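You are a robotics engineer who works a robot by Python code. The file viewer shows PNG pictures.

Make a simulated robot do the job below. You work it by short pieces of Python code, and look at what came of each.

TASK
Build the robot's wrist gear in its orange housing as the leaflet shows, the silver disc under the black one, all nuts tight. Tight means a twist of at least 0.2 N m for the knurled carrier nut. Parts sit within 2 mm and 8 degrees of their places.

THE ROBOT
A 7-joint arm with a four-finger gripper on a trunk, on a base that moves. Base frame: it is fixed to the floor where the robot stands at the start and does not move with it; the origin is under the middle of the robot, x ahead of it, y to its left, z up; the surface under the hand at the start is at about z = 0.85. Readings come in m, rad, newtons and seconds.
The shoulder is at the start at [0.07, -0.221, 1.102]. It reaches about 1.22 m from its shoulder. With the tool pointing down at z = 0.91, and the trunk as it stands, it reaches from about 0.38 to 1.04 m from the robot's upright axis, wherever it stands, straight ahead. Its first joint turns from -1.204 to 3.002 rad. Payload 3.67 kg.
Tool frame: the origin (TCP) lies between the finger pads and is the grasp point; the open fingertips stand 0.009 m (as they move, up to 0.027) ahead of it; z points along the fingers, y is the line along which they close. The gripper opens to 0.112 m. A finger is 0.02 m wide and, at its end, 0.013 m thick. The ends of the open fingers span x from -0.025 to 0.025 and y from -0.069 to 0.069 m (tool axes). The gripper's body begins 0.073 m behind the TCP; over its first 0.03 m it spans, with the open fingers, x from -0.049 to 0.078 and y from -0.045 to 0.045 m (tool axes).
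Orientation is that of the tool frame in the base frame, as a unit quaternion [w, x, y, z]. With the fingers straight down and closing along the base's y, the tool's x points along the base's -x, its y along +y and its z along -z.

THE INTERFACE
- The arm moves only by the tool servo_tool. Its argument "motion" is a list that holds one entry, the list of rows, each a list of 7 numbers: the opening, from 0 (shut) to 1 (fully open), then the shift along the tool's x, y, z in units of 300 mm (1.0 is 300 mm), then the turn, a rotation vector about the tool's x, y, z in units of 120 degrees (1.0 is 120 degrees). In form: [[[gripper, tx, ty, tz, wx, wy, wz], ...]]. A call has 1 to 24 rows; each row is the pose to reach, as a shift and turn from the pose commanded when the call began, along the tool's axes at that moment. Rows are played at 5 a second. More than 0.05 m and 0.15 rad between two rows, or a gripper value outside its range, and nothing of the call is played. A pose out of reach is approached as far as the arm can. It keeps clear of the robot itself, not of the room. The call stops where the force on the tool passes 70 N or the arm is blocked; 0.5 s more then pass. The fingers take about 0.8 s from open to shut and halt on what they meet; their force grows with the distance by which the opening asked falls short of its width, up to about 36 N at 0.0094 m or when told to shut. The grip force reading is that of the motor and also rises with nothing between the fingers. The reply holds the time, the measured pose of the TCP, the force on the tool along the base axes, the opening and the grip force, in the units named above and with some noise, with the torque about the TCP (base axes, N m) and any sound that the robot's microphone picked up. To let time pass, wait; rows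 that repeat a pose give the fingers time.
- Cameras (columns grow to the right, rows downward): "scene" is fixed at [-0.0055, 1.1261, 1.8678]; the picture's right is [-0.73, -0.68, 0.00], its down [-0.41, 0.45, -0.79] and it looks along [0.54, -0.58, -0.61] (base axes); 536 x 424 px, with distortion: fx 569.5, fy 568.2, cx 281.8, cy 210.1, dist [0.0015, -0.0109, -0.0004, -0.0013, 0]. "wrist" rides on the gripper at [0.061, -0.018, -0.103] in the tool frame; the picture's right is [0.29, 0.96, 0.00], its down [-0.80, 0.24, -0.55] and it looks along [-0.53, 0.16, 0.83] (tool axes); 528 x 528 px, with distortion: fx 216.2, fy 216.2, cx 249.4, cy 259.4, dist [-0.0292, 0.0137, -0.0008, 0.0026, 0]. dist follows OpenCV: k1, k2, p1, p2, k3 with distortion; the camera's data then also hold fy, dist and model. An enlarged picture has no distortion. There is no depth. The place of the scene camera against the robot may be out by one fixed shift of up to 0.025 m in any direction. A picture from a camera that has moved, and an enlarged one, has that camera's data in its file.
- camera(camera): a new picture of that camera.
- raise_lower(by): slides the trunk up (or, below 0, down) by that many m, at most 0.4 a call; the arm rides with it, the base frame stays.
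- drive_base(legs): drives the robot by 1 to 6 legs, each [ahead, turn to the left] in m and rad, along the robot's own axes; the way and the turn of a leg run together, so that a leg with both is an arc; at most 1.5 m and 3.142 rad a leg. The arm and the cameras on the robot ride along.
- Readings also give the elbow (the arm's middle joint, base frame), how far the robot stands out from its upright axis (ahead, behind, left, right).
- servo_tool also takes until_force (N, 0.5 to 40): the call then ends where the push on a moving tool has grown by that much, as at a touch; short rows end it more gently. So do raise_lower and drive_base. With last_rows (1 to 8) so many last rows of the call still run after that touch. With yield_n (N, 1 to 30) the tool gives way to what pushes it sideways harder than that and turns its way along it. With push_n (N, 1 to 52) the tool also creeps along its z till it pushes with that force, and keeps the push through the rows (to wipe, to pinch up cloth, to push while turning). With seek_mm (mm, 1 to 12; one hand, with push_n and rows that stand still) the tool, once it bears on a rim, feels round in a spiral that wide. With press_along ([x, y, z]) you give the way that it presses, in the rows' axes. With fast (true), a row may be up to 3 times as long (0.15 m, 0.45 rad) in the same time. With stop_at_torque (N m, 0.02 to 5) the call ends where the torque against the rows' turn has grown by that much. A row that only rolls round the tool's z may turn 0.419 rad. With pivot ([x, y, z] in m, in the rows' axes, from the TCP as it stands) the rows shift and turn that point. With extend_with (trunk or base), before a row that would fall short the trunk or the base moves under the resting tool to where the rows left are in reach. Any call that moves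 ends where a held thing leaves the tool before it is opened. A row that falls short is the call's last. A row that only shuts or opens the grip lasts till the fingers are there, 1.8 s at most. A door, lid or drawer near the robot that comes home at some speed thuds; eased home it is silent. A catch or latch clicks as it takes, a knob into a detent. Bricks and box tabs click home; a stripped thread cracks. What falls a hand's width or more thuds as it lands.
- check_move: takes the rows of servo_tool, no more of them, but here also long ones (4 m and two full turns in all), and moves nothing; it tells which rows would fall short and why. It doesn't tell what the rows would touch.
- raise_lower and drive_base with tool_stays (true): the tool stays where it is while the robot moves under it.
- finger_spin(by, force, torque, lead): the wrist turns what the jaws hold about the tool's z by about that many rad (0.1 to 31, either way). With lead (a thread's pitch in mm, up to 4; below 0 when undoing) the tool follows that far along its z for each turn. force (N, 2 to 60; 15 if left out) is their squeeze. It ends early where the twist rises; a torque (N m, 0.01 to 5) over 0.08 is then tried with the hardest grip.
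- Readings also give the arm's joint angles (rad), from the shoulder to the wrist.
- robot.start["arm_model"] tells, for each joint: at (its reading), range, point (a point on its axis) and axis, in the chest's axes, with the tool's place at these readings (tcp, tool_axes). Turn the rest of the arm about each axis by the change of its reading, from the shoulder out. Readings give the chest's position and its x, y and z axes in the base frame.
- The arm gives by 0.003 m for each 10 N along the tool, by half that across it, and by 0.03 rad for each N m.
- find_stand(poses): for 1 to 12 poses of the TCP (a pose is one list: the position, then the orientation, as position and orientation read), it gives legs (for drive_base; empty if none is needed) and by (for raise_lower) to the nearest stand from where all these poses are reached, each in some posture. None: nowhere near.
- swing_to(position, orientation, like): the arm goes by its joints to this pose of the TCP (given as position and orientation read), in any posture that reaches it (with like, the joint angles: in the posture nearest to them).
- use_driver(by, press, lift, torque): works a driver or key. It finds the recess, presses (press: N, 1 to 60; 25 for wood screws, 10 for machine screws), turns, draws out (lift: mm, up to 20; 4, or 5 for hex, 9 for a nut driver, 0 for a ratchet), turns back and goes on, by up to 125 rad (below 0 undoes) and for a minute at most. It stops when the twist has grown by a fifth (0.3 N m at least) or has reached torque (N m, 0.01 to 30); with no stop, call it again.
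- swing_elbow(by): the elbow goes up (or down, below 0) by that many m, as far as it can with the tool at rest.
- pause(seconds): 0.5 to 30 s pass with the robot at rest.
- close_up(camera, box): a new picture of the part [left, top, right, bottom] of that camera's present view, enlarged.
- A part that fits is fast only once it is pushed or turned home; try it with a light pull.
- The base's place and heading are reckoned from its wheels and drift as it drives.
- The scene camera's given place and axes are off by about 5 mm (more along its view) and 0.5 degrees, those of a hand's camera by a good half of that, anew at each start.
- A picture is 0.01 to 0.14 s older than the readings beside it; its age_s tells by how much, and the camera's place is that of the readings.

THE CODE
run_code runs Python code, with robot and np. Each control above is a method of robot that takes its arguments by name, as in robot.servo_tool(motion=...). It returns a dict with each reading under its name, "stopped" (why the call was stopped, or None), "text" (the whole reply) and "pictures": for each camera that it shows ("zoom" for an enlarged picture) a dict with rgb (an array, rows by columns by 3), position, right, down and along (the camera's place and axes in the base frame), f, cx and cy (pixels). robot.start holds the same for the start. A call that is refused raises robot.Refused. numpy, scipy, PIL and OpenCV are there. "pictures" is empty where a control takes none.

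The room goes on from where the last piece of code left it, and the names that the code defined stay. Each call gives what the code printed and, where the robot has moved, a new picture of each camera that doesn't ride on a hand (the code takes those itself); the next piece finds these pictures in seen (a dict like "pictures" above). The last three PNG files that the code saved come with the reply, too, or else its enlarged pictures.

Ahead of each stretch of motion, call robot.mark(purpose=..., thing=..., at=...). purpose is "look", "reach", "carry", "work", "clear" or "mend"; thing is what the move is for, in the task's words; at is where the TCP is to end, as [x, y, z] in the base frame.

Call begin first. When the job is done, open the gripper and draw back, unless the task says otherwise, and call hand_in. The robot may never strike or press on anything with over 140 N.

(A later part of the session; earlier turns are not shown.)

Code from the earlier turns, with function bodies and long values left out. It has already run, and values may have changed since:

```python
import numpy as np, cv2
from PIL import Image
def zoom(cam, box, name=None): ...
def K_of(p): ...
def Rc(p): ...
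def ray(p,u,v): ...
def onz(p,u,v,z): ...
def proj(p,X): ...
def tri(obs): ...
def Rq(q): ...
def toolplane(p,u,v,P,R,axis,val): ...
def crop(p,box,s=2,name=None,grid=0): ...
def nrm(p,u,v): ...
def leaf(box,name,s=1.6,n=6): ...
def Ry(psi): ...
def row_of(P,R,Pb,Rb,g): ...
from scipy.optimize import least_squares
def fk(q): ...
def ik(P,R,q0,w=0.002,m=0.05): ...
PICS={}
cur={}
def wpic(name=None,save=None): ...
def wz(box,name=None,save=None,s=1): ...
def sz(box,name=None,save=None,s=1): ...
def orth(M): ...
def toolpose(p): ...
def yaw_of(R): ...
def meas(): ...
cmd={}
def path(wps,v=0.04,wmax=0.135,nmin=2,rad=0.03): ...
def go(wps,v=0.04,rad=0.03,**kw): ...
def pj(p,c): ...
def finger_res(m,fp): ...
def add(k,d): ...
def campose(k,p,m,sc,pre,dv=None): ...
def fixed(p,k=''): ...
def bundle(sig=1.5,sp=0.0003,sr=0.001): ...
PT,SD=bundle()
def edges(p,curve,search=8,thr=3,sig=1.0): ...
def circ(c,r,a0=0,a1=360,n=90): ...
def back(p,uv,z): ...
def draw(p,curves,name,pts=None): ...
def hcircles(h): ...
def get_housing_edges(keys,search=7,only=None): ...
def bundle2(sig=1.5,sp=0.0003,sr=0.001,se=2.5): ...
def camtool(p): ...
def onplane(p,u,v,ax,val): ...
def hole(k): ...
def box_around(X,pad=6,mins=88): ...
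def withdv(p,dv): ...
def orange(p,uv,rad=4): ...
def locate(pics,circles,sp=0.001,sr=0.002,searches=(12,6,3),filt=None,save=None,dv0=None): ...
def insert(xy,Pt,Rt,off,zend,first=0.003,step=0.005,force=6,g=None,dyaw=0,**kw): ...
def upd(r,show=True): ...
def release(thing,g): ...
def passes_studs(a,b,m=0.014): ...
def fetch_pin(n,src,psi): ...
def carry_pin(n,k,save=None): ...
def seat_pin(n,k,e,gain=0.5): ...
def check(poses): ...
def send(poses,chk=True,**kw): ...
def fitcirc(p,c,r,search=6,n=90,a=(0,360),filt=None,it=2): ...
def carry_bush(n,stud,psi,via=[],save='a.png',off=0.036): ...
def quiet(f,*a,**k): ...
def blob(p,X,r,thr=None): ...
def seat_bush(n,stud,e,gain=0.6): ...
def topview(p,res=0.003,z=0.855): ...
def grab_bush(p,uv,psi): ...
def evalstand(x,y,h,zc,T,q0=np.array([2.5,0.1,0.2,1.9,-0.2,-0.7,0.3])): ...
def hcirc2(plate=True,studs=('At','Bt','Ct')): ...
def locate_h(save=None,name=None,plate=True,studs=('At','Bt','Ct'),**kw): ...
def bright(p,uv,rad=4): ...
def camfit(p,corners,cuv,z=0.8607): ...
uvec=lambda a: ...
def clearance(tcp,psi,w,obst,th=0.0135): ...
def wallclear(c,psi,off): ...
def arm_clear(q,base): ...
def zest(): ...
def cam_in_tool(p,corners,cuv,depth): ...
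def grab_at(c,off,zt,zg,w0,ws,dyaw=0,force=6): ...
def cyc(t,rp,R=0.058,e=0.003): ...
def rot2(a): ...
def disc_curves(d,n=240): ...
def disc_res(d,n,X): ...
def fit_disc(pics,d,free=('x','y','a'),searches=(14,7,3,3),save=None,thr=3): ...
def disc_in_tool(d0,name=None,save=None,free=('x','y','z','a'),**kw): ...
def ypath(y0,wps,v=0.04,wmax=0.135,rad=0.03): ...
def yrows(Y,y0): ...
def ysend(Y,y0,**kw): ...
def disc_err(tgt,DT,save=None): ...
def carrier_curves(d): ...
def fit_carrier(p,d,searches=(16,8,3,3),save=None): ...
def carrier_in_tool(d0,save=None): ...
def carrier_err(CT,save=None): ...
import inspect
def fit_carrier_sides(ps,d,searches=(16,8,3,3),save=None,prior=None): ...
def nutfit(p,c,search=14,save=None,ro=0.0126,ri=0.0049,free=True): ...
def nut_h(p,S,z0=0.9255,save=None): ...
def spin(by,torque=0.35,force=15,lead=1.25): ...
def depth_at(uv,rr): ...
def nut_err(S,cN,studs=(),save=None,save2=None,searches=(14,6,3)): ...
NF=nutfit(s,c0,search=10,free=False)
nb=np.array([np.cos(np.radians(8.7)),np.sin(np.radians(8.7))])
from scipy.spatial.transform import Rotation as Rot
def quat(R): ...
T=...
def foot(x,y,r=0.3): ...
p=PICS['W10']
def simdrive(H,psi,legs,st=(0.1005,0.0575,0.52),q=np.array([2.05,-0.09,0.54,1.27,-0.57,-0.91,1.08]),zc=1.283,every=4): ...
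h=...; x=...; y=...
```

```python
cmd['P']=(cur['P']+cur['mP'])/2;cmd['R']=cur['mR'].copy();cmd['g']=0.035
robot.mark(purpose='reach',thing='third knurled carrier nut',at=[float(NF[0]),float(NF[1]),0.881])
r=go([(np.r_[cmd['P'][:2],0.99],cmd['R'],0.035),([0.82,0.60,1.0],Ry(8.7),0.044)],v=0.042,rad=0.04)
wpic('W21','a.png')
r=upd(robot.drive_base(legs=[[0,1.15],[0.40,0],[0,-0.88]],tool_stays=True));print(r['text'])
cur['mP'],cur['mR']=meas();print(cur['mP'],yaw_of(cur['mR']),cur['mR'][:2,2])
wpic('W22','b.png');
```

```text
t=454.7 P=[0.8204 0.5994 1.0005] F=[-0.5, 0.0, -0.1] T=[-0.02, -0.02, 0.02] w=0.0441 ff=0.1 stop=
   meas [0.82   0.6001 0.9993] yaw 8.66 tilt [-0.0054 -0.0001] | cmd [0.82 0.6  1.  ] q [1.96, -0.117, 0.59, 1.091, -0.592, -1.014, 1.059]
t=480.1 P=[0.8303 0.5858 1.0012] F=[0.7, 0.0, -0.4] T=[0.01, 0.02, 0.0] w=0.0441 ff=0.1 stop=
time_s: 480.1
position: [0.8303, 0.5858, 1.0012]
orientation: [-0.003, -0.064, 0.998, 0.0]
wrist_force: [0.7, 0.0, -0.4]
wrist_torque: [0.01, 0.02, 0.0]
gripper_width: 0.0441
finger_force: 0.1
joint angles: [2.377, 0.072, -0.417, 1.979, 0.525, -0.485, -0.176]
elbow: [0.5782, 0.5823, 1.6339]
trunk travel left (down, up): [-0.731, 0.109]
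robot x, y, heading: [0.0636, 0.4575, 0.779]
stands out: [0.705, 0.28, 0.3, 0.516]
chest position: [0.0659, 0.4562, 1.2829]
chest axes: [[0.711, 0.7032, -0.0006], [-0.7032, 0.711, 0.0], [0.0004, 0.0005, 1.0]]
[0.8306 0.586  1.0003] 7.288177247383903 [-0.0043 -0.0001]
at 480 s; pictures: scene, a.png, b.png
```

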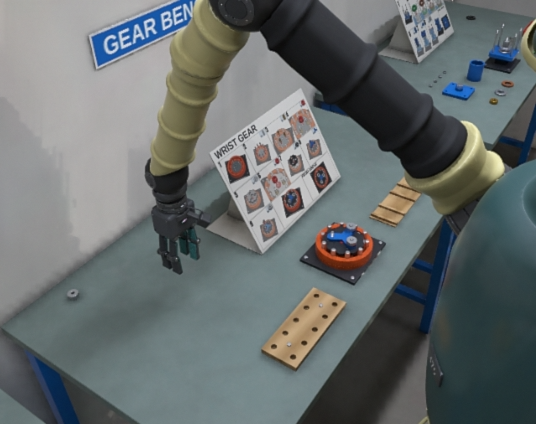

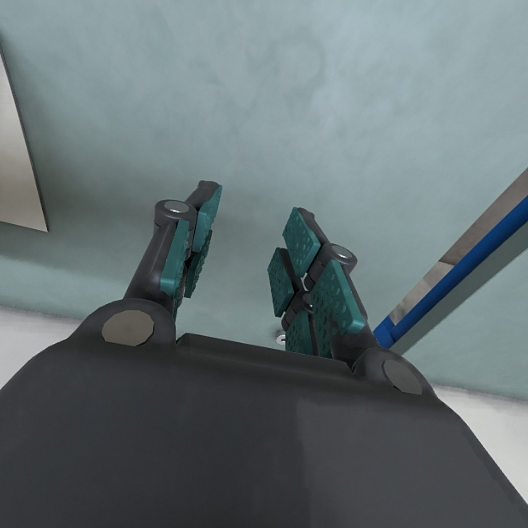

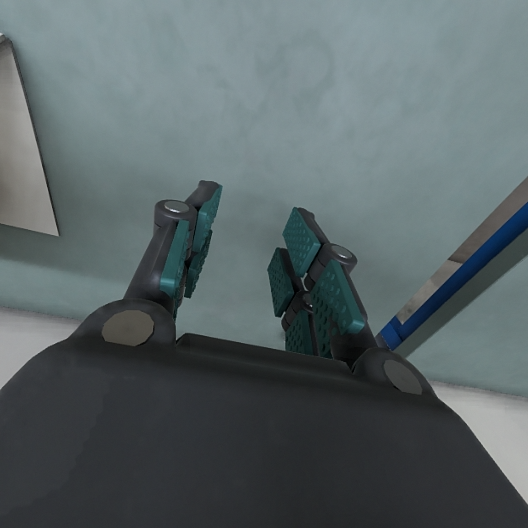

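```python
import cv2
def top(p,z=0.8505,x0=0.72,x1=1.26,y0=0.25,y1=0.95,res=0.001):
    X,Y=np.meshgrid(np.arange(x0,x1,res),np.arange(y0,y1,res));P=np.c_[X.ravel(),Y.ravel(),np.full(X.size,z)]
    uv=proj(p,P)[:,:2].reshape(*X.shape,2).astype(np.float32)
    return cv2.remap(p['rgb'],uv[...,0],uv[...,1],cv2.INTER_LINEAR)
a,b=fixed(PICS['W21']),fixed(PICS['W22'])
A,B=top(a),top(b);Image.fromarray(np.hstack([A,B])).save('a.png')
def line_pts(p,P0,P1,n=40,s=14):
    t=np.linspace(0,1,n)[:,None];P=np.array(P0)*(1-t)+np.array(P1)*t;d=(np.array(P1)-P0)/np.linalg.norm(np.array(P1)-P0)
    uv,ok=edges(p,np.stack([P,P+d*0.001],1),s,thr=3);return back(p,uv,0.8505)[:,:2]
def fitline(X):
    for i in range(4):
        m=X.mean(0);d=np.linalg.svd(X-m)[2][0];n=np.array([d[1],-d[0]]);e=(X-m)@n;X=X[abs(e)<=max(2*np.std(e),2e-4)]
    return m,d,len(X)
for p,cn,e1,e2 in ((a,[47,231],([3,305],[65,318]),([445,386],[525,400])),(b,[58,235],([3,307],[68,320]),([443,384],[525,398]))):
    print('corner',back(p,np.array([cn],float),0.852))
    X=np.vstack([line_pts(p,*back(p,np.array(e,float),0.8505),s=5) for e in (e1,e2)]);m,d,n=fitline(X);print('back edge',m,np.degrees(np.arctan(-d[0]/d[1])),m@nb,n)
print(seen['scene']['position'])
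```

```text
corner [[0.9819 0.3919 0.852 ]]
back edge [1.1112 0.6787] 8.735784520648272 1.2010829270802803 34
corner [[0.9895 0.3857 0.852 ]]
back edge [1.1051 0.8406] 7.21705722646994 1.2195781234666165 40
[-0.0055  1.1263  1.8678]
at 480 s; pictures: a.png
```

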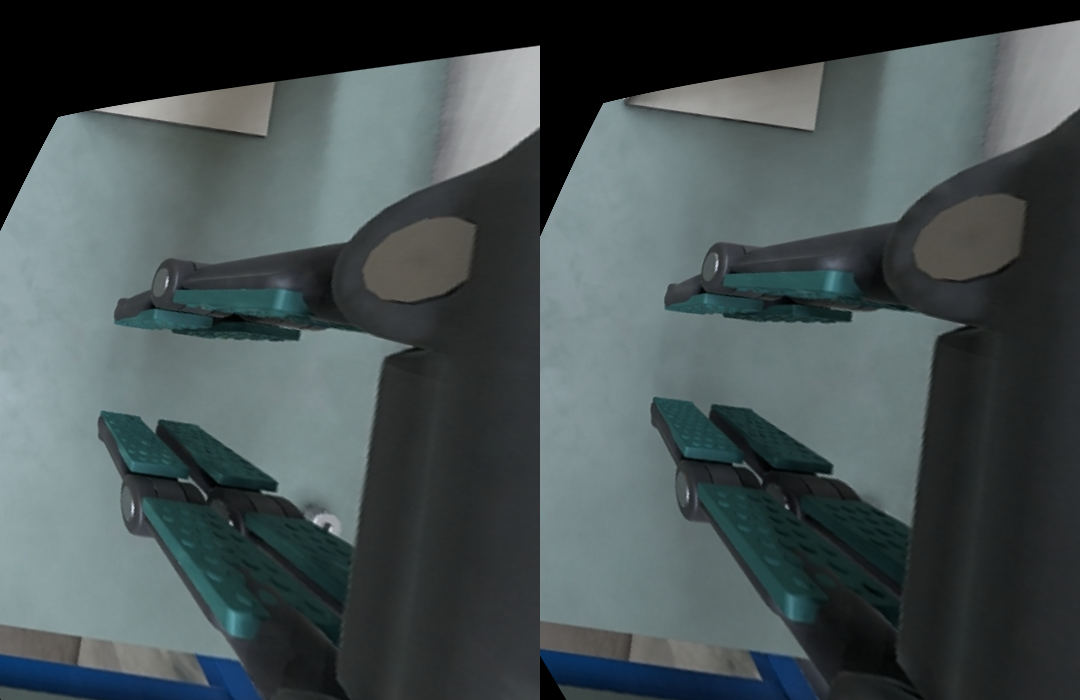

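```python
L={}
for nm,p,segs in (('a',a,dict(back=[([3,305],[65,318]),([445,386],[525,400])],left=[([375,328],[522,173])],foot1=[([6,76],[45,222])],foot2=[([3,223],[42,230])])),
                  ('b',b,dict(back=[([3,307],[68,320]),([443,384],[525,398])],left=[([380,329],[522,184])],foot1=[([13,50],[56,226])],foot2=[([3,225],[52,234])]))):
    for k,ss in segs.items():
        X=np.vstack([line_pts(p,*back(p,np.array(e,float),0.8505),s=4) for e in ss]);m,d,n=fitline(X);L[nm,k]=(m,d,X)
        print(nm,k,m,round(np.degrees(np.arctan2(d[1],d[0]))%90,2),n,len(X))
def f(x):
    out=[]
    for k in ('back','left','foot1','foot2'):
        m,d,_=L['a',k];X=(L['b',k][2]-[0.9,0.6])@rot2(x[2]).T+[0.9,0.6]+x[:2]*1e-3;out.append((X-m)@[d[1],-d[0]]*1e3)
    return np.concatenate(out)
s=least_squares(f,np.zeros(3),loss='cauchy',f_scale=0.7);print(s.x,np.median(abs(s.fun)))
DR={'R':Rot.from_euler('z',s.x[2],degrees=True).as_matrix()};DR['t']=np.array([0.9,0.6,0])+np.r_[s.x[:2]*1e-3,0]-DR['R']@[0.9,0.6,0]
print('true TCP',DR['R']@cur['mP']+DR['t'],'true base',DR['R']@[0.0636,0.4575,0]+DR['t'],'nut as reported',DR['R'].T@(NF-DR['t']))
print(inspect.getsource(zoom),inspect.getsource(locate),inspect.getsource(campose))
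```

```text
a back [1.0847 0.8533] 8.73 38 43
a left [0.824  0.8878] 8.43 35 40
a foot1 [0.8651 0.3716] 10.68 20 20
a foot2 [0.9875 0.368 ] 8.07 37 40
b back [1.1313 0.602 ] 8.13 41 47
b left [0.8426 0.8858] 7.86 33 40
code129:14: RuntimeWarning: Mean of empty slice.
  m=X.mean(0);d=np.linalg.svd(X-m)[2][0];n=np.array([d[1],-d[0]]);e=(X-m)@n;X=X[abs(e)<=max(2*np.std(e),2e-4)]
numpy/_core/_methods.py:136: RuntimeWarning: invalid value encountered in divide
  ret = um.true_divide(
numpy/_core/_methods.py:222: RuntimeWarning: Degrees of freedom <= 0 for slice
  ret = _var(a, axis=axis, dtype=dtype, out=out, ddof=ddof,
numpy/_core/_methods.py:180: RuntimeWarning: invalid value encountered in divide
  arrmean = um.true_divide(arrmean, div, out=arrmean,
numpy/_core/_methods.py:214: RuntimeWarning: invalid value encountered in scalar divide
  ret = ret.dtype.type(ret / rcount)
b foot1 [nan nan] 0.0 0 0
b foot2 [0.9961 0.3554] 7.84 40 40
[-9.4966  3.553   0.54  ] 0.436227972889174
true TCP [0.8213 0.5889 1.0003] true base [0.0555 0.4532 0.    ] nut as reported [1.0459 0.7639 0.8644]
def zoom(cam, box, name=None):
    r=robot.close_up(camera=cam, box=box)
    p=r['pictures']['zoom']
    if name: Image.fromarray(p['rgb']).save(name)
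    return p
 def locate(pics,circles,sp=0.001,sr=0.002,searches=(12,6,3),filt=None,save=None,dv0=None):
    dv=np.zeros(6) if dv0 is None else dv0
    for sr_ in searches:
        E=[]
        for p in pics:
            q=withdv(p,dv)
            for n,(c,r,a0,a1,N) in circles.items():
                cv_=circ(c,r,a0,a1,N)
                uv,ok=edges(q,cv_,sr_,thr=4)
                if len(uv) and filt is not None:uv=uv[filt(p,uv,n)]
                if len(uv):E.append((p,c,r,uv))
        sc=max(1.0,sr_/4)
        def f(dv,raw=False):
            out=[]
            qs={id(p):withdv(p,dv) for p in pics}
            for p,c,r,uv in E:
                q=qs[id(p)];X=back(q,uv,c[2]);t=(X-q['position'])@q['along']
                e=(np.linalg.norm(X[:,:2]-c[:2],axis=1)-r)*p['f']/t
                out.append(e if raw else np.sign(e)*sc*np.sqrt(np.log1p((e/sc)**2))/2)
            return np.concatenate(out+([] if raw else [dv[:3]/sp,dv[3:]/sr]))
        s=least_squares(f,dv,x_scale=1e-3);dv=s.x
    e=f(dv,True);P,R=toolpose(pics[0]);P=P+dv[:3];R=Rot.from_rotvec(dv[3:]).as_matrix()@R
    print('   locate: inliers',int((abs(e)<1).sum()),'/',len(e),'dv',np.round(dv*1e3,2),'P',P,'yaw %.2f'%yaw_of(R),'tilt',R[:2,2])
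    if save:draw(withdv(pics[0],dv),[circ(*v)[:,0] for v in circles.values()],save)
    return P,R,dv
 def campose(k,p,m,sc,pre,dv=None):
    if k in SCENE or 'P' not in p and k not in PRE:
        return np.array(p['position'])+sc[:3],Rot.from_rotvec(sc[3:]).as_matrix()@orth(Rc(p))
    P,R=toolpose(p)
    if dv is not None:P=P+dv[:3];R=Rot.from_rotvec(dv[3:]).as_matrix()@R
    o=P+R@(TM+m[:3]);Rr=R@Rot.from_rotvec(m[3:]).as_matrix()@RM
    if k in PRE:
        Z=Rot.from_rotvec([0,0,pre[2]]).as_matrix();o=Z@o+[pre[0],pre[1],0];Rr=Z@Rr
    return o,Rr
at 480 s; pictures: none, as the robot has not moved
```

```python
class Drifted:
    """my own bookkeeping: readings turned from the wheels' frame into the bench's frame"""
    def __init__(s,r):s.r=r
    def __getattr__(s,n):
        f=getattr(s.r,n)
        if not callable(f):return f
        def g(**kw):
            Rd,td=DR['R'],DR['t']
            if n=='mark':kw['at']=[float(round(v,4)) for v in Rd.T@(np.array(kw['at'])-td)];return f(**kw)
            r=f(**kw);r=dict(r)
            if 'position' in r:r['position']=list(Rd@np.array(r['position'])+td);r['orientation']=quat(Rd@Rq(r['orientation']))
            pics={}
            for k,p in (r.get('pictures') or {}).items():
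                if k=='wrist' or (k=='zoom' and kw.get('camera')=='wrist'):
                    p=dict(p);p['position']=Rd@np.array(p['position'])+td
                    for a_ in ('right','down','along'):p[a_]=Rd@np.array(p[a_])
                pics[k]=p
            r['pictures']=pics
            return r
        return g
def wrap():
    global robot
    if not isinstance(robot,Drifted):robot=Drifted(robot)
wrap()
cur['P']=DR['R']@cur['P']+DR['t'];cur['R']=DR['R']@cur['R'];cur['mP'],cur['mR']=meas()
cmd['P']=(cur['P']+cur['mP'])/2;cmd['R']=Ry(yaw_of(cur['mR']));print(cmd['P'],yaw_of(cmd['R']))
hv=NF[:2]-0.008*nb
robot.mark(purpose='reach',thing='third knurled carrier nut',at=[float(NF[0]),float(NF[1]),0.881])
r=go([(np.r_[hv-0.012*nb,0.96],Ry(8.7),0.046),(np.r_[hv,0.912],Ry(8.7),0.046)],v=0.04,rad=0.04)
p=wz(box_around(circ(NF,0.022)[:,0]),'NF2',None,2)
q=camtool(p);c0=cur['mR'].T@(NF-cur['mP']);print(c0);c=nutfit(q,c0,search=60,save='a.png')
wpic('W23','b.png');sz([20,150,180,310],None,'c.png',2);
```

```text
[0.8211 0.5888 1.0008] 7.828146053689537
t=482.8 P=[1.0268 0.7677 0.9124] F=[-0.2, 0.5, 0.2] T=[0.01, -0.03, -0.02] w=0.0453 ff=0.1 stop=
   meas [1.0275 0.7674 0.9104] yaw 8.87 tilt [-0.0035  0.0057] | cmd [1.0269 0.7676 0.912 ] q [1.906, 0.084, -0.414, 1.127, 0.49, -0.864, 0.08]
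[-0.0076  0.      0.0459]
   nut [-0.0042 -0.0013  0.0438] inl 92 / 135 res out/in 0.002 -0.029
at 483 s; pictures: scene, a.png, b.png, c.png
```

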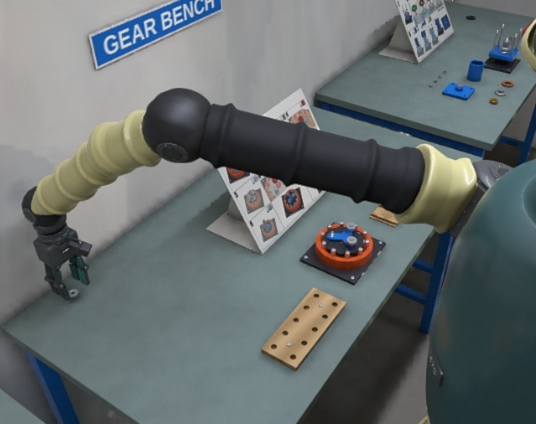

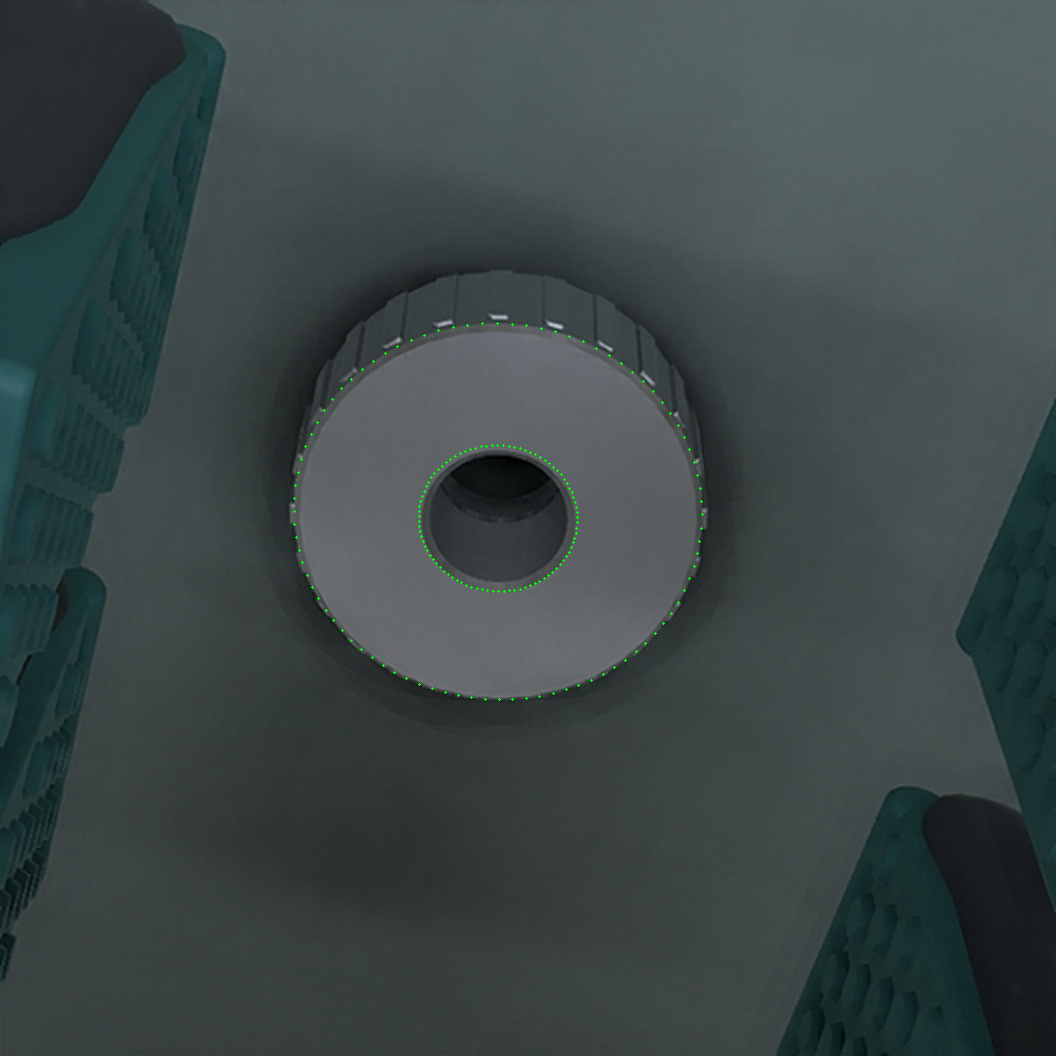

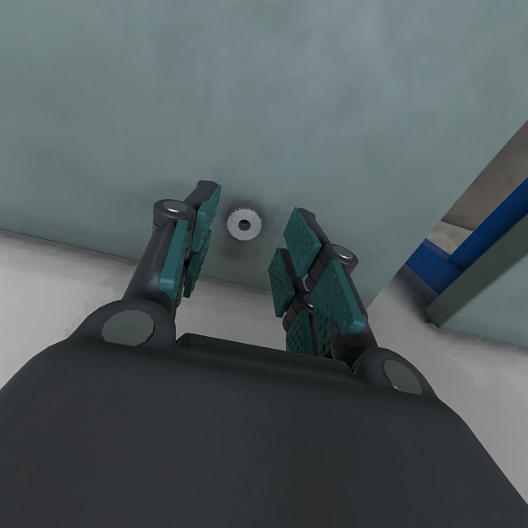

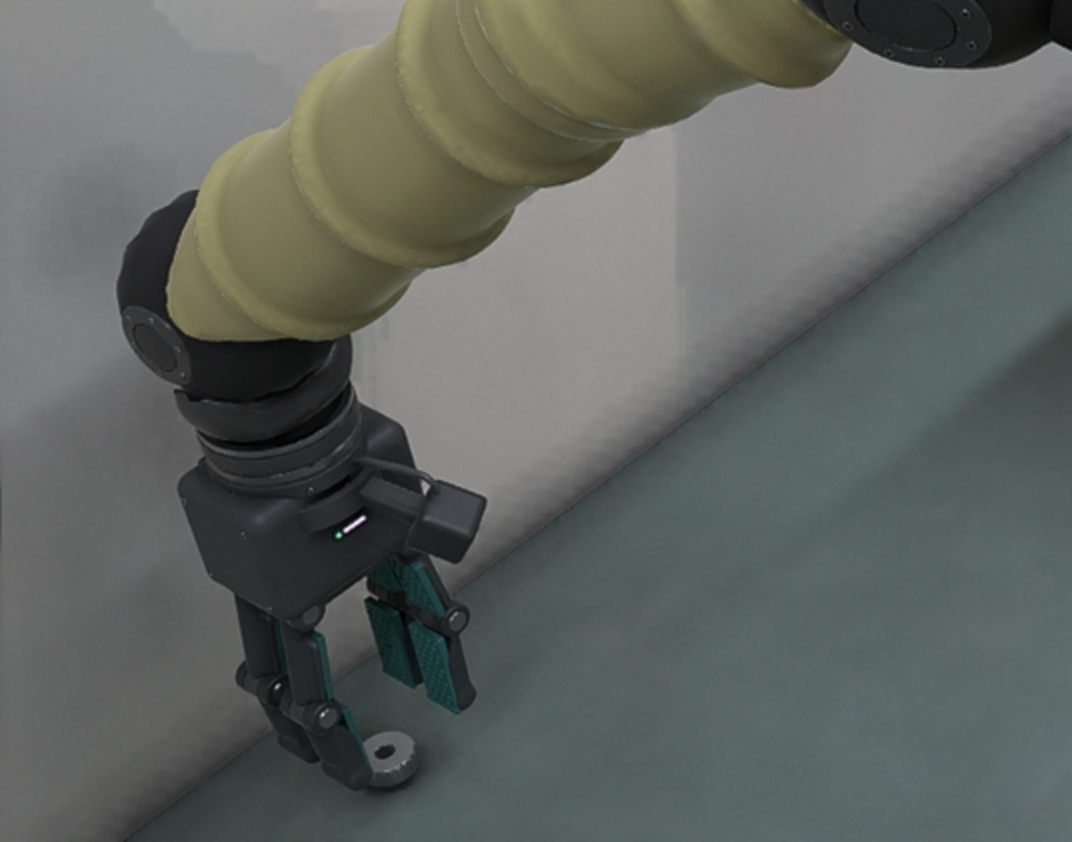

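```python
wrap()
print(zest()-NF[2])
c0=back(q,np.array([[498.,519.]]),zest()-NF[2])[0]
c=nutfit(q,c0,search=6,ro=0.013,save='b.png')
assert abs(c[2]-0.0475)<0.002
t,R=grab_at(c,(0,0),c[2],0.0176,0.036,None)
cN=nutfit(camtool(wz([190,170,310,290],None,None,2)),[0,0,0.0172],search=24,save='a.png',ro=0.013)
```

```text
0.047580167717471755
   nut [-0.006  -0.0009  0.0476] inl 137 / 163 res out/in 0.018 -0.012
   shift mm [6.0147 0.1924 0.    ]
t=484.8 P=[1.0323 0.7677 0.882 ] F=[-0.6, -0.7, 0.2] T=[-0.03, 0.01, 0.0] w=0.0361 ff=0.1 stop=
   meas [1.0333 0.7693 0.8804] yaw 8.77 tilt [-0.0042  0.004 ] | cmd [1.0329 0.7678 0.882 ] q [1.85, 0.089, -0.421, 1.082, 0.518, -0.86, 0.072]
   nut [-0.0002  0.      0.0172] inl 107 / 150 res out/in -0.038 -0.003
at 485 s; pictures: scene, b.png, a.png
```

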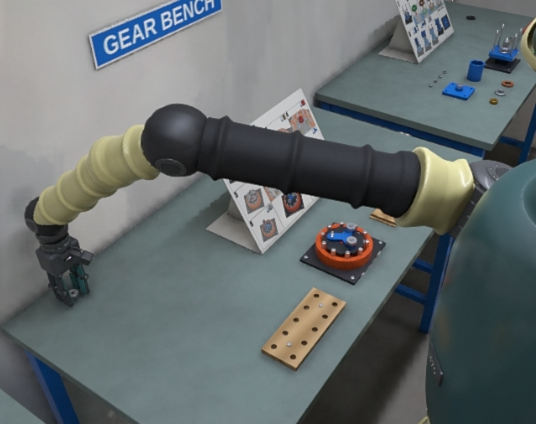

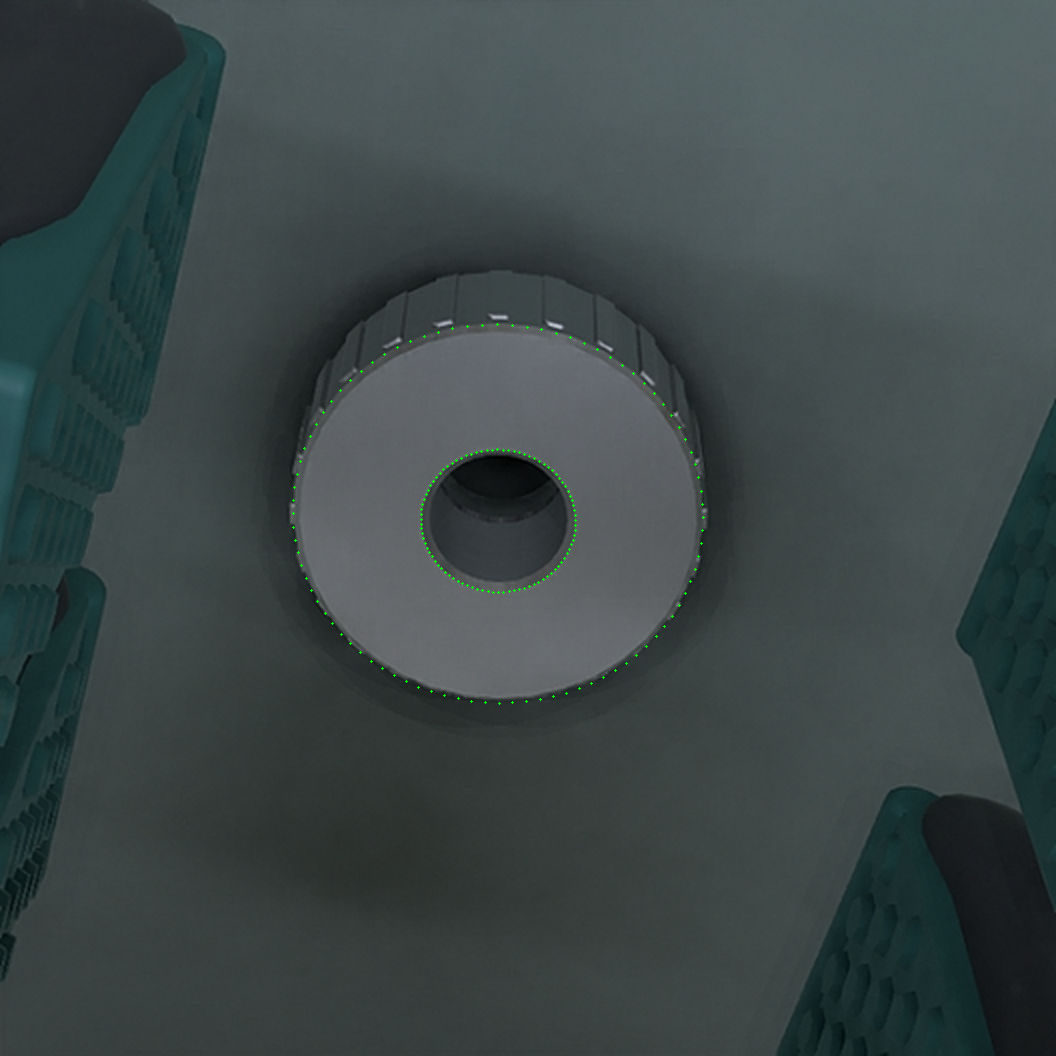

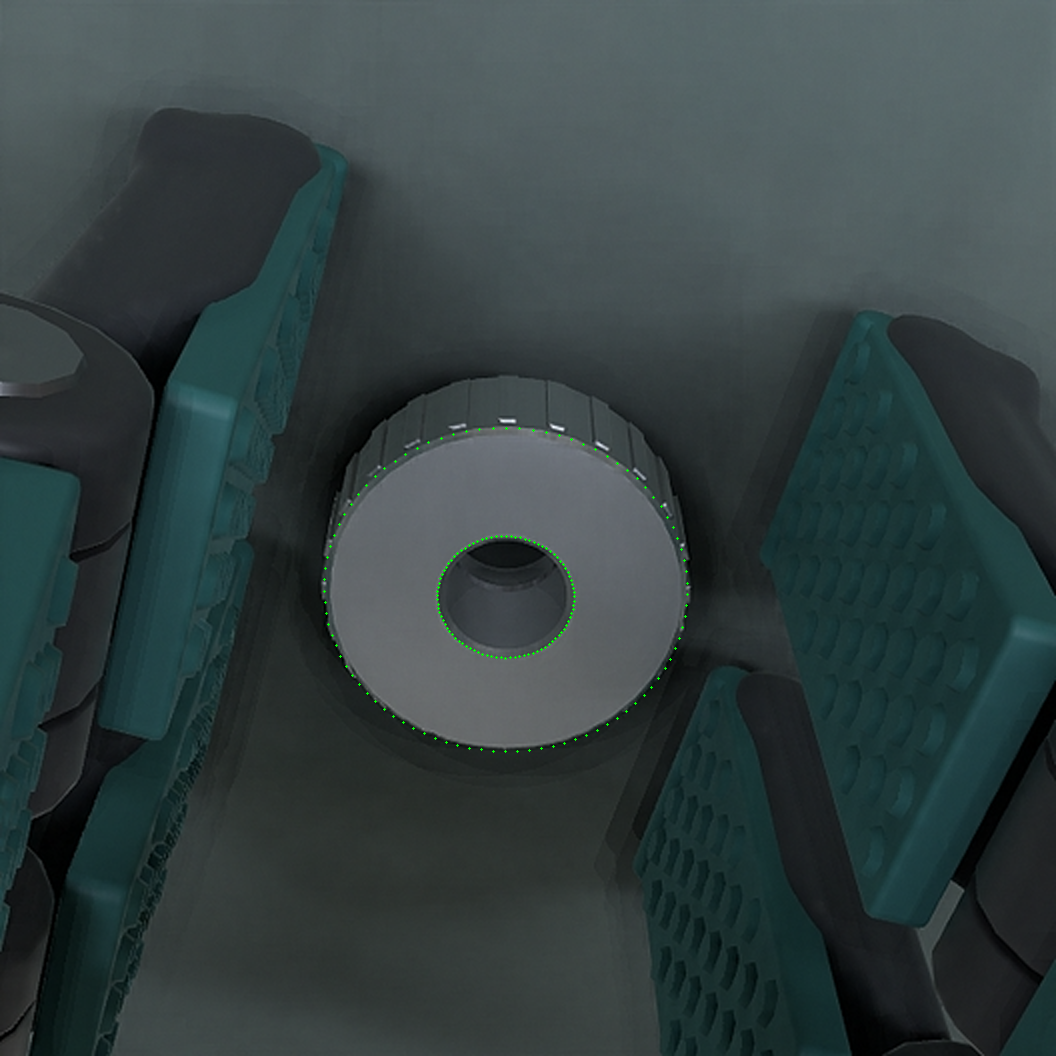

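```python
wrap()
t=cmd['P'].copy();R=cmd['R']
r=send([(t,R,g) for g in (0.030,0.025,0.021,0.0165)])
cN=nutfit(camtool(wz([190,170,310,290],None,None,2)),[-0.0003,0,0.0173],search=8,save='a.png',free=False)
g=cmd['g'];S=PT['At']
for ps in (8.7,30,65):
    W=[(np.r_[cmd['P'][:2]-0.015*nb,0.96],Ry(8.7),g),([0.79,0.47,0.985],Ry((8.7+ps)/2),g),(np.r_[S[:2],0.987],Ry(ps),g),(np.r_[S[:2],0.960],Ry(ps),g)]
    pp=path(W,v=0.04,rad=0.04);print(ps,len(pp),check(pp))
print(r['text'])
```

```text
t=487.0 P=[1.0313 0.7675 0.8827] F=[-1.6, -0.4, 4.2] T=[0.01, 0.03, 0.01] w=0.0233 ff=21.5 stop=
    ['mean force: [-0.08, 0.1, 0.91]']
   meas [1.0319 0.7685 0.8831] yaw 8.87 tilt [-0.0035  0.0006] | cmd [1.0329 0.7678 0.882 ] q [1.85, 0.086, -0.422, 1.084, 0.517, -0.86, 0.075]
   nut [ 0.0003 -0.0001  0.0173] inl 90 / 135 res out/in -0.083 -0.062
8.7 21 True
30 21 True
65 21 True
time_s: 487.0
position: [1.0423, 0.7626, 0.8827]
orientation: [-0.001, -0.072, 0.997, 0.0]
wrist_force: [-1.6, -0.4, 4.2]
mean force: [-0.08, 0.1, 0.91]
wrist_torque: [0.01, 0.03, 0.01]
gripper_width: 0.0233
finger_force: 21.5
joint angles: [1.85, 0.086, -0.422, 1.084, 0.517, -0.86, 0.075]
elbow: [0.6698, 0.6621, 1.3967]
joints allow a turn about the tool's z of: [3.142, -3.665]
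trunk travel left (down, up): [-0.731, 0.109]
robot x, y, heading: [0.0636, 0.4575, 0.779]
stands out: [0.98, 0.28, 0.3, 0.536]
chest position: [0.0652, 0.4551, 1.2839]
chest axes: [[0.7109, 0.7033, 0.0], [-0.7033, 0.7109, 0.0003], [0.0002, -0.0002, 1.0]]
at 487 s; pictures: scene, a.png
```

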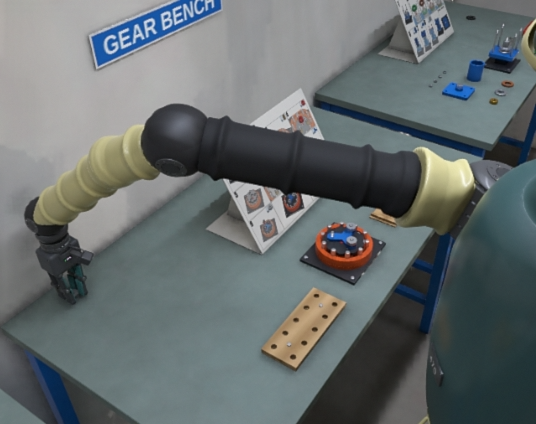

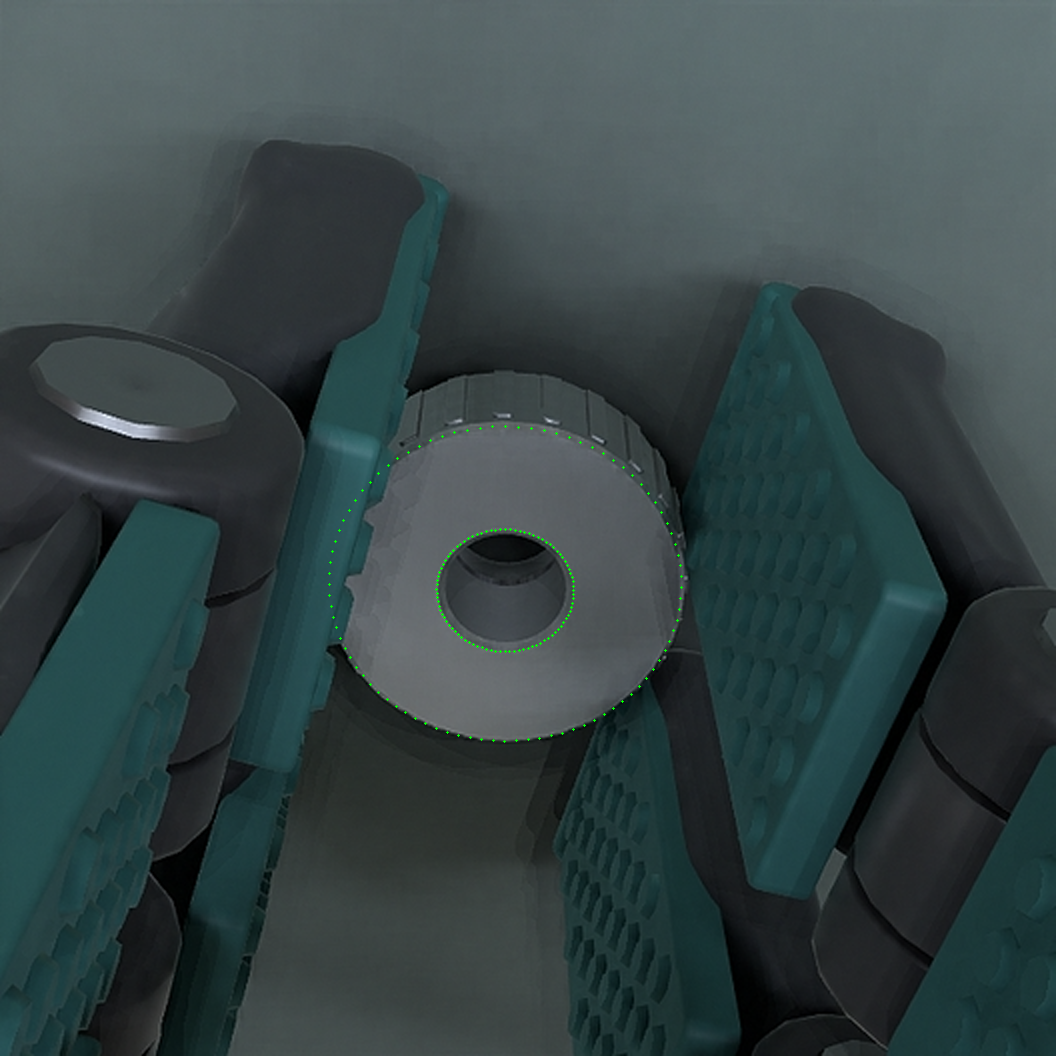

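```python
wrap()
ps=35
robot.mark(purpose='carry',thing='third knurled carrier nut',at=[float(S[0]),float(S[1]),0.947])
W=[(np.r_[cmd['P'][:2]-0.02*nb,0.96],Ry(8.7),g),([0.79,0.47,0.985],Ry(22),g),(np.r_[S[:2],0.987],Ry(ps),g),(np.r_[S[:2],0.9625],Ry(ps),g)]
r=go(W,v=0.04,rad=0.04)
Pt,Rt,dv=locate_h('a.png','HN',plate=False,studs=(),sp=0.005,searches=(40,20,8,4,3))
cN=nutfit(camtool(wz([190,170,310,290],None,None,2)),[-0.0004,0,0.0187],search=8,save='b.png')
print(r['text'])
```

```text
t=491.6 P=[0.6694 0.2294 0.9615] F=[-0.3, 0.1, -1.1] T=[0.02, 0.01, 0.02] w=0.0233 ff=21.7 stop=
   meas [0.6703 0.2286 0.9632] yaw 34.95 tilt [-0.0075  0.0015] | cmd [0.6696 0.2294 0.9625] q [2.761, 0.59, -0.951, 2.395, -0.01, -0.063, -0.88]
   locate: inliers 173 / 174 dv [-0.7   1.47 -0.38  0.09 -0.08 -0.01] P [0.6696 0.23   0.9628] yaw 34.95 tilt [-0.0074  0.0016]
   nut [-0.0005  0.      0.0187] inl 111 / 153 res out/in -0.001 -0.005
time_s: 491.6
position: [0.6754, 0.2279, 0.9615]
orientation: [-0.002, -0.297, 0.955, 0.001]
wrist_force: [-0.3, 0.1, -1.1]
wrist_torque: [0.02, 0.01, 0.02]
gripper_width: 0.0233
finger_force: 21.7
joint angles: [2.761, 0.59, -0.951, 2.395, -0.01, -0.063, -0.88]
elbow: [0.6168, 0.2482, 1.6624]
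joints allow a turn about the tool's z of: [5.236, -3.316]
trunk travel left (down, up): [-0.731, 0.109]
robot x, y, heading: [0.0636, 0.4575, 0.779]
stands out: [0.338, 0.28, 0.3, 0.654]
chest position: [0.0656, 0.4551, 1.2838]
chest axes: [[0.7109, 0.7033, -0.0003], [-0.7033, 0.7109, 0.0005], [0.0006, -0.0002, 1.0]]
at 492 s; pictures: scene, a.png, b.png
```

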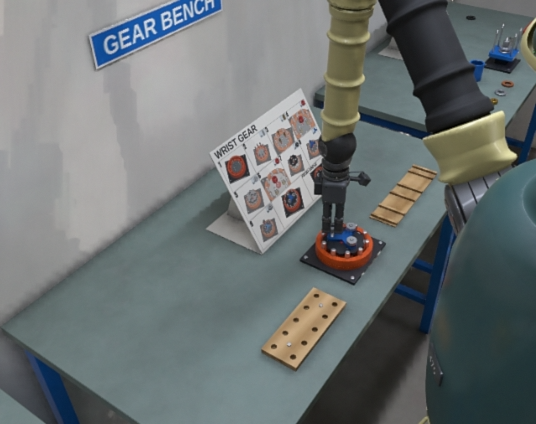

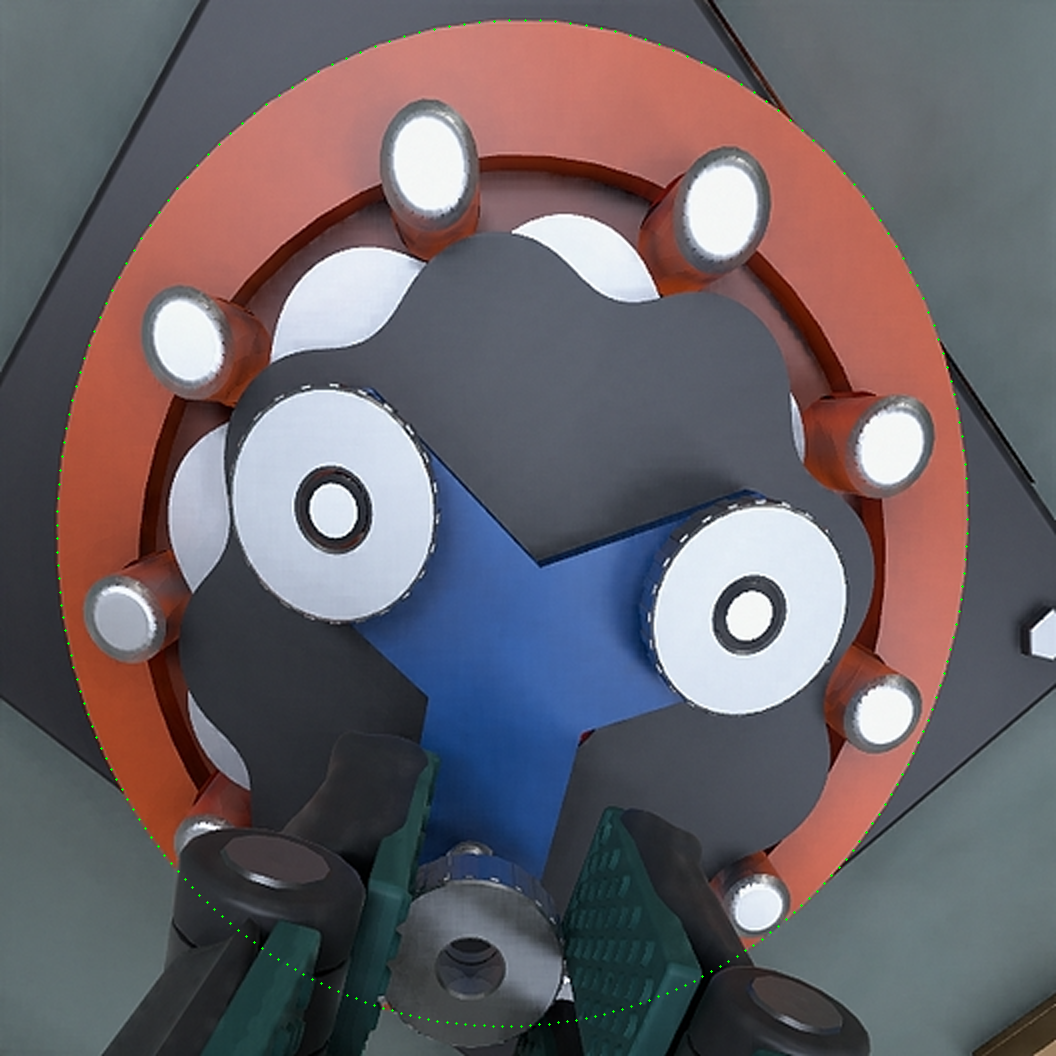

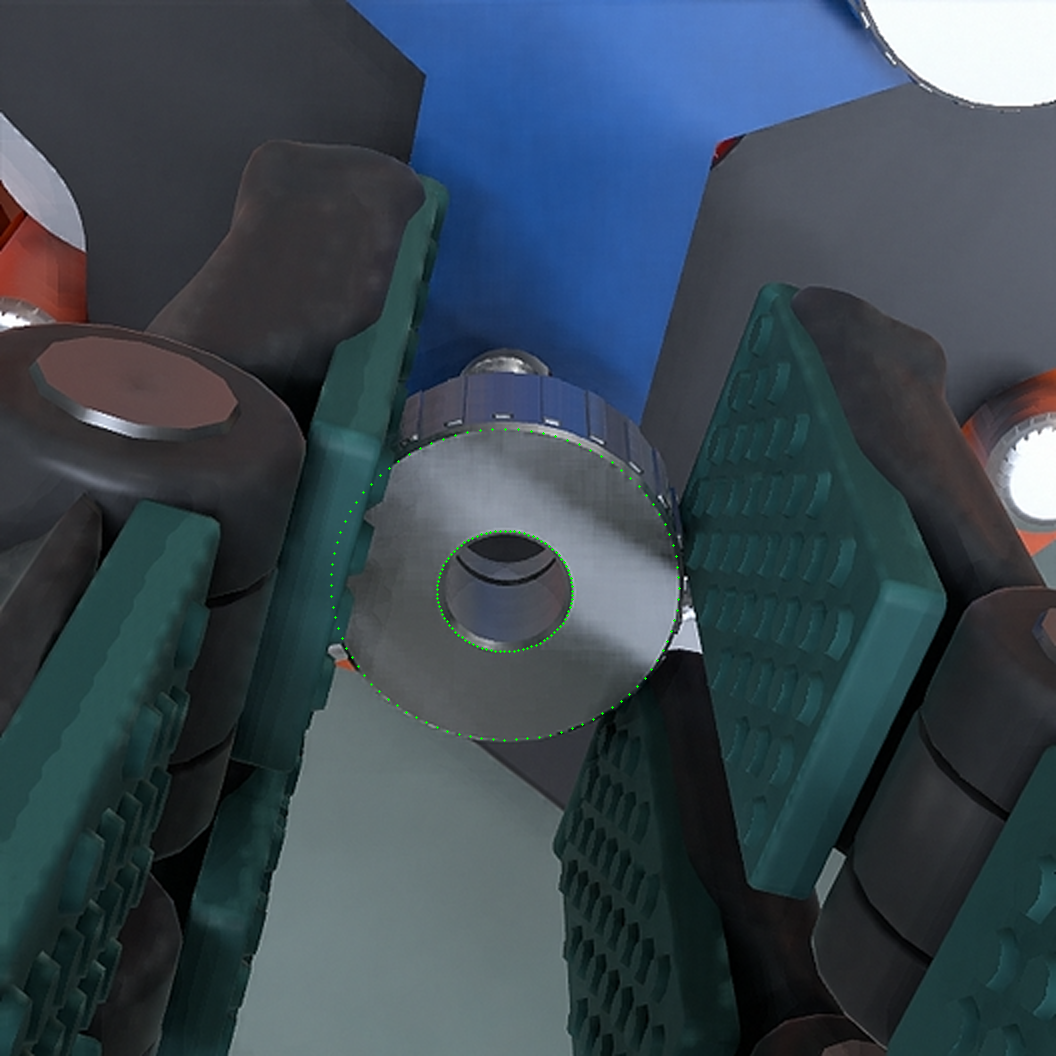

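```python
wrap()
p=withdv(PICS['HN'],dv);dd=[]
for k in ('Bt','Ct'):
    c=nutfit(p,[*PT[k][:2],0.9234],search=6,free=False);dd.append(c[:2]-PT[k][:2]);print(k,dd[-1]*1e3)
assert np.abs(dd).max()<0.0006
tl=Rt[:,2];ax=np.cross(tl,[0,0,-1.]);Rc_=Rot.from_rotvec(ax).as_matrix()
b=Pt+Rc_@Rt@(cN+[0,0,0.014]);e=b-S;print('err',e*1e3)
t=cmd['P'].copy();t[:2]-=e[:2];z0=t[2]-e[2]
R=Rc_@cmd['R'];g=cmd['g']
r=send([(np.r_[t[:2],z0+dz],R,g) for dz in [0.0048,0.003,0.0015,0.0002,-0.001,-0.0025,-0.0045,-0.0062,-0.0075,-0.0084,-0.0092,-0.010,-0.0108]],until_force=4)
Pt,Rt,dv=locate_h(None,'HN',plate=False,studs=(),sp=0.003,searches=(20,8,4,3))
c2=nutfit(camtool(wz([190,170,310,290],None,None,2)),cN,search=8,save='b.png',free=False)
print((Pt+Rt@(c2+[0,0,0.014])-S)*1e3)
```

```text
nut [0.6495 0.1777 0.9234] inl 177 / 179 res out/in -0.025 -0.03
Bt [ 0.1334 -0.1083]
   nut [0.6148 0.2209 0.9234] inl 171 / 179 res out/in 0.002 -0.031
Ct [-0.0013 -0.1674]
err [0.3702 0.9757 6.5912]
t=494.6 P=[0.6688 0.2287 0.9475] F=[0.4, -1.5, -0.8] T=[-0.01, -0.07, 0.02] w=0.0233 ff=21.7 stop=stopped in row 13: the force on the tool changed by as much as was asked; the commanded po
   meas [0.6703 0.2279 0.9459] yaw 34.89 tilt [ 0.0084 -0.0011] | cmd [0.6692 0.2284 0.9467] q [2.742, 0.623, -0.941, 2.393, -0.014, -0.016, -0.88]
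   locate: inliers 180 / 183 dv [-1.33  1.34  1.75  0.47  0.19 -0.03] P [0.6689 0.2293 0.9476] yaw 34.89 tilt [ 0.0082 -0.0006]
   nut [-0.0003 -0.0001  0.0187] inl 115 / 153 res out/in -0.021 -0.017
[-0.1025  0.0069 -8.5769]
at 495 s; pictures: scene, b.png
```

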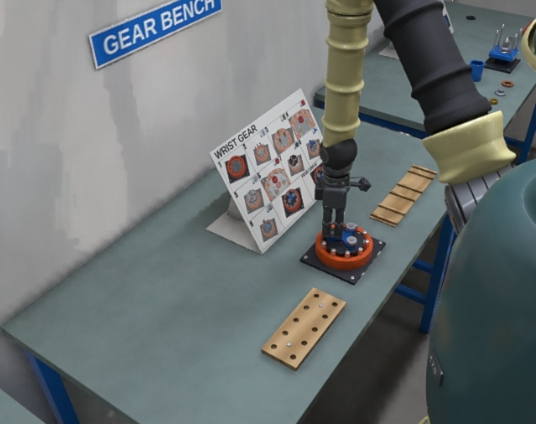

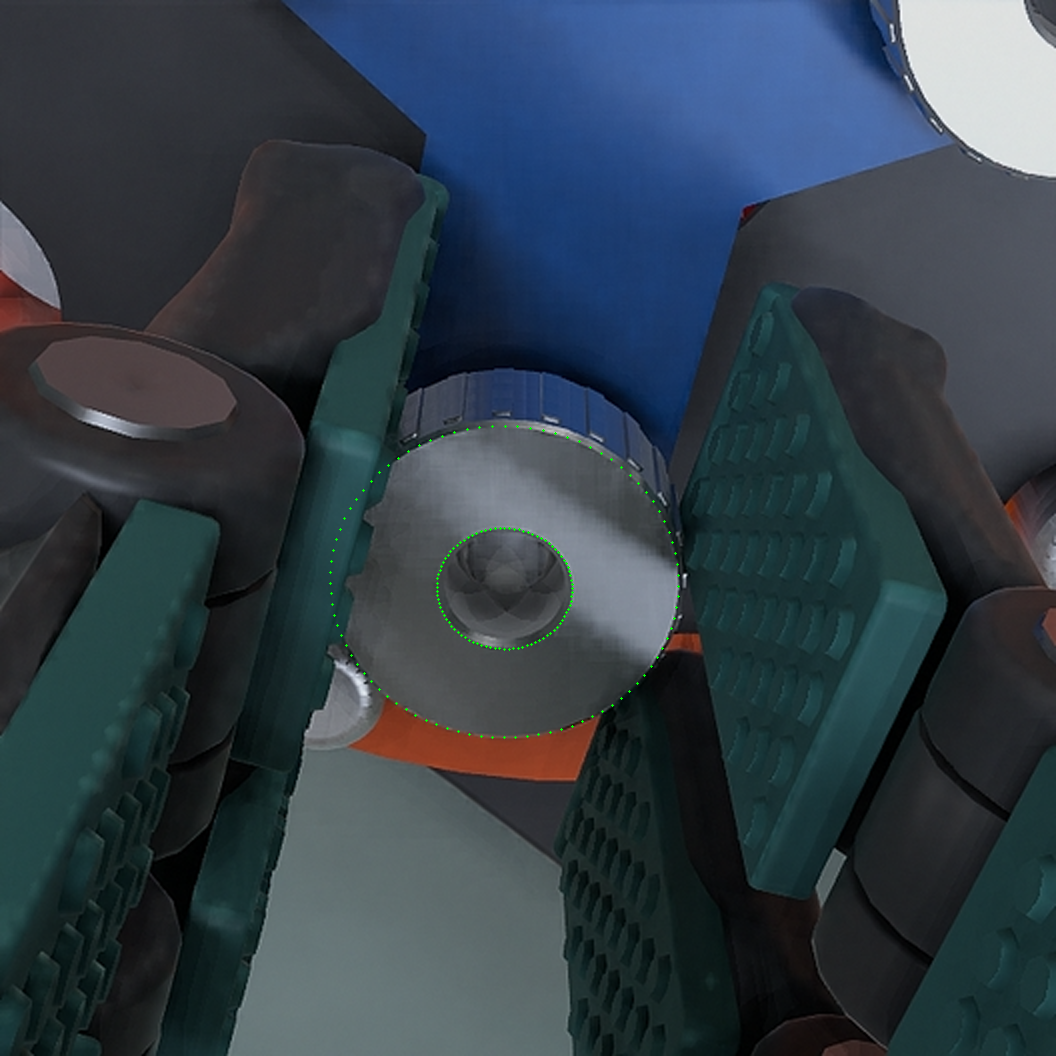

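```python
wrap()
robot.mark(purpose='work',thing='third knurled carrier nut',at=[float(S[0]),float(S[1]),0.942])
r=spin(31,lead=1.25)
Pt,Rt,dv=locate_h('b.png','HN',plate=False,studs=(),sp=0.003,searches=(20,8,4,3))
wz([190,170,310,290],'NZ',None,2)
zN=nut_h(withdv(PICS['NZ'],dv),S,0.9245,save='a.png');print(Pt[2]-zN)
```

```text
t=560.2 P=[0.6687 0.2287 0.9434] F=[-0.6, 0.3, -0.6] T=[-0.01, 0.01, 0.03] w=0.0347 ff=0.1 stop=
    ['mean force: [0.49, 0.41, -0.51]', 'fingers rolled: 23.736', 'strokes: 8']
STOP: None
   meas [0.6689 0.2279 0.9435] yaw 114.59 tilt [-0.0014 -0.0035] q [2.513, 0.492, -0.934, 2.388, 1.534, -0.243, 2.539]
   locate: inliers 161 / 162 dv [-0.12  0.85  0.11  0.56  0.57 -0.01] P [0.6688 0.2287 0.9436] yaw 114.59 tilt [-0.0019 -0.0029]
   nut [0.6694 0.2296 0.9235] inl 181 / 181 res out/in 0.001 -0.018
   nut top by size 0.9235, by axis 0.9239, off axis 0.01 mm
0.019662911882943557
at 560 s; pictures: scene, b.png, a.png
```

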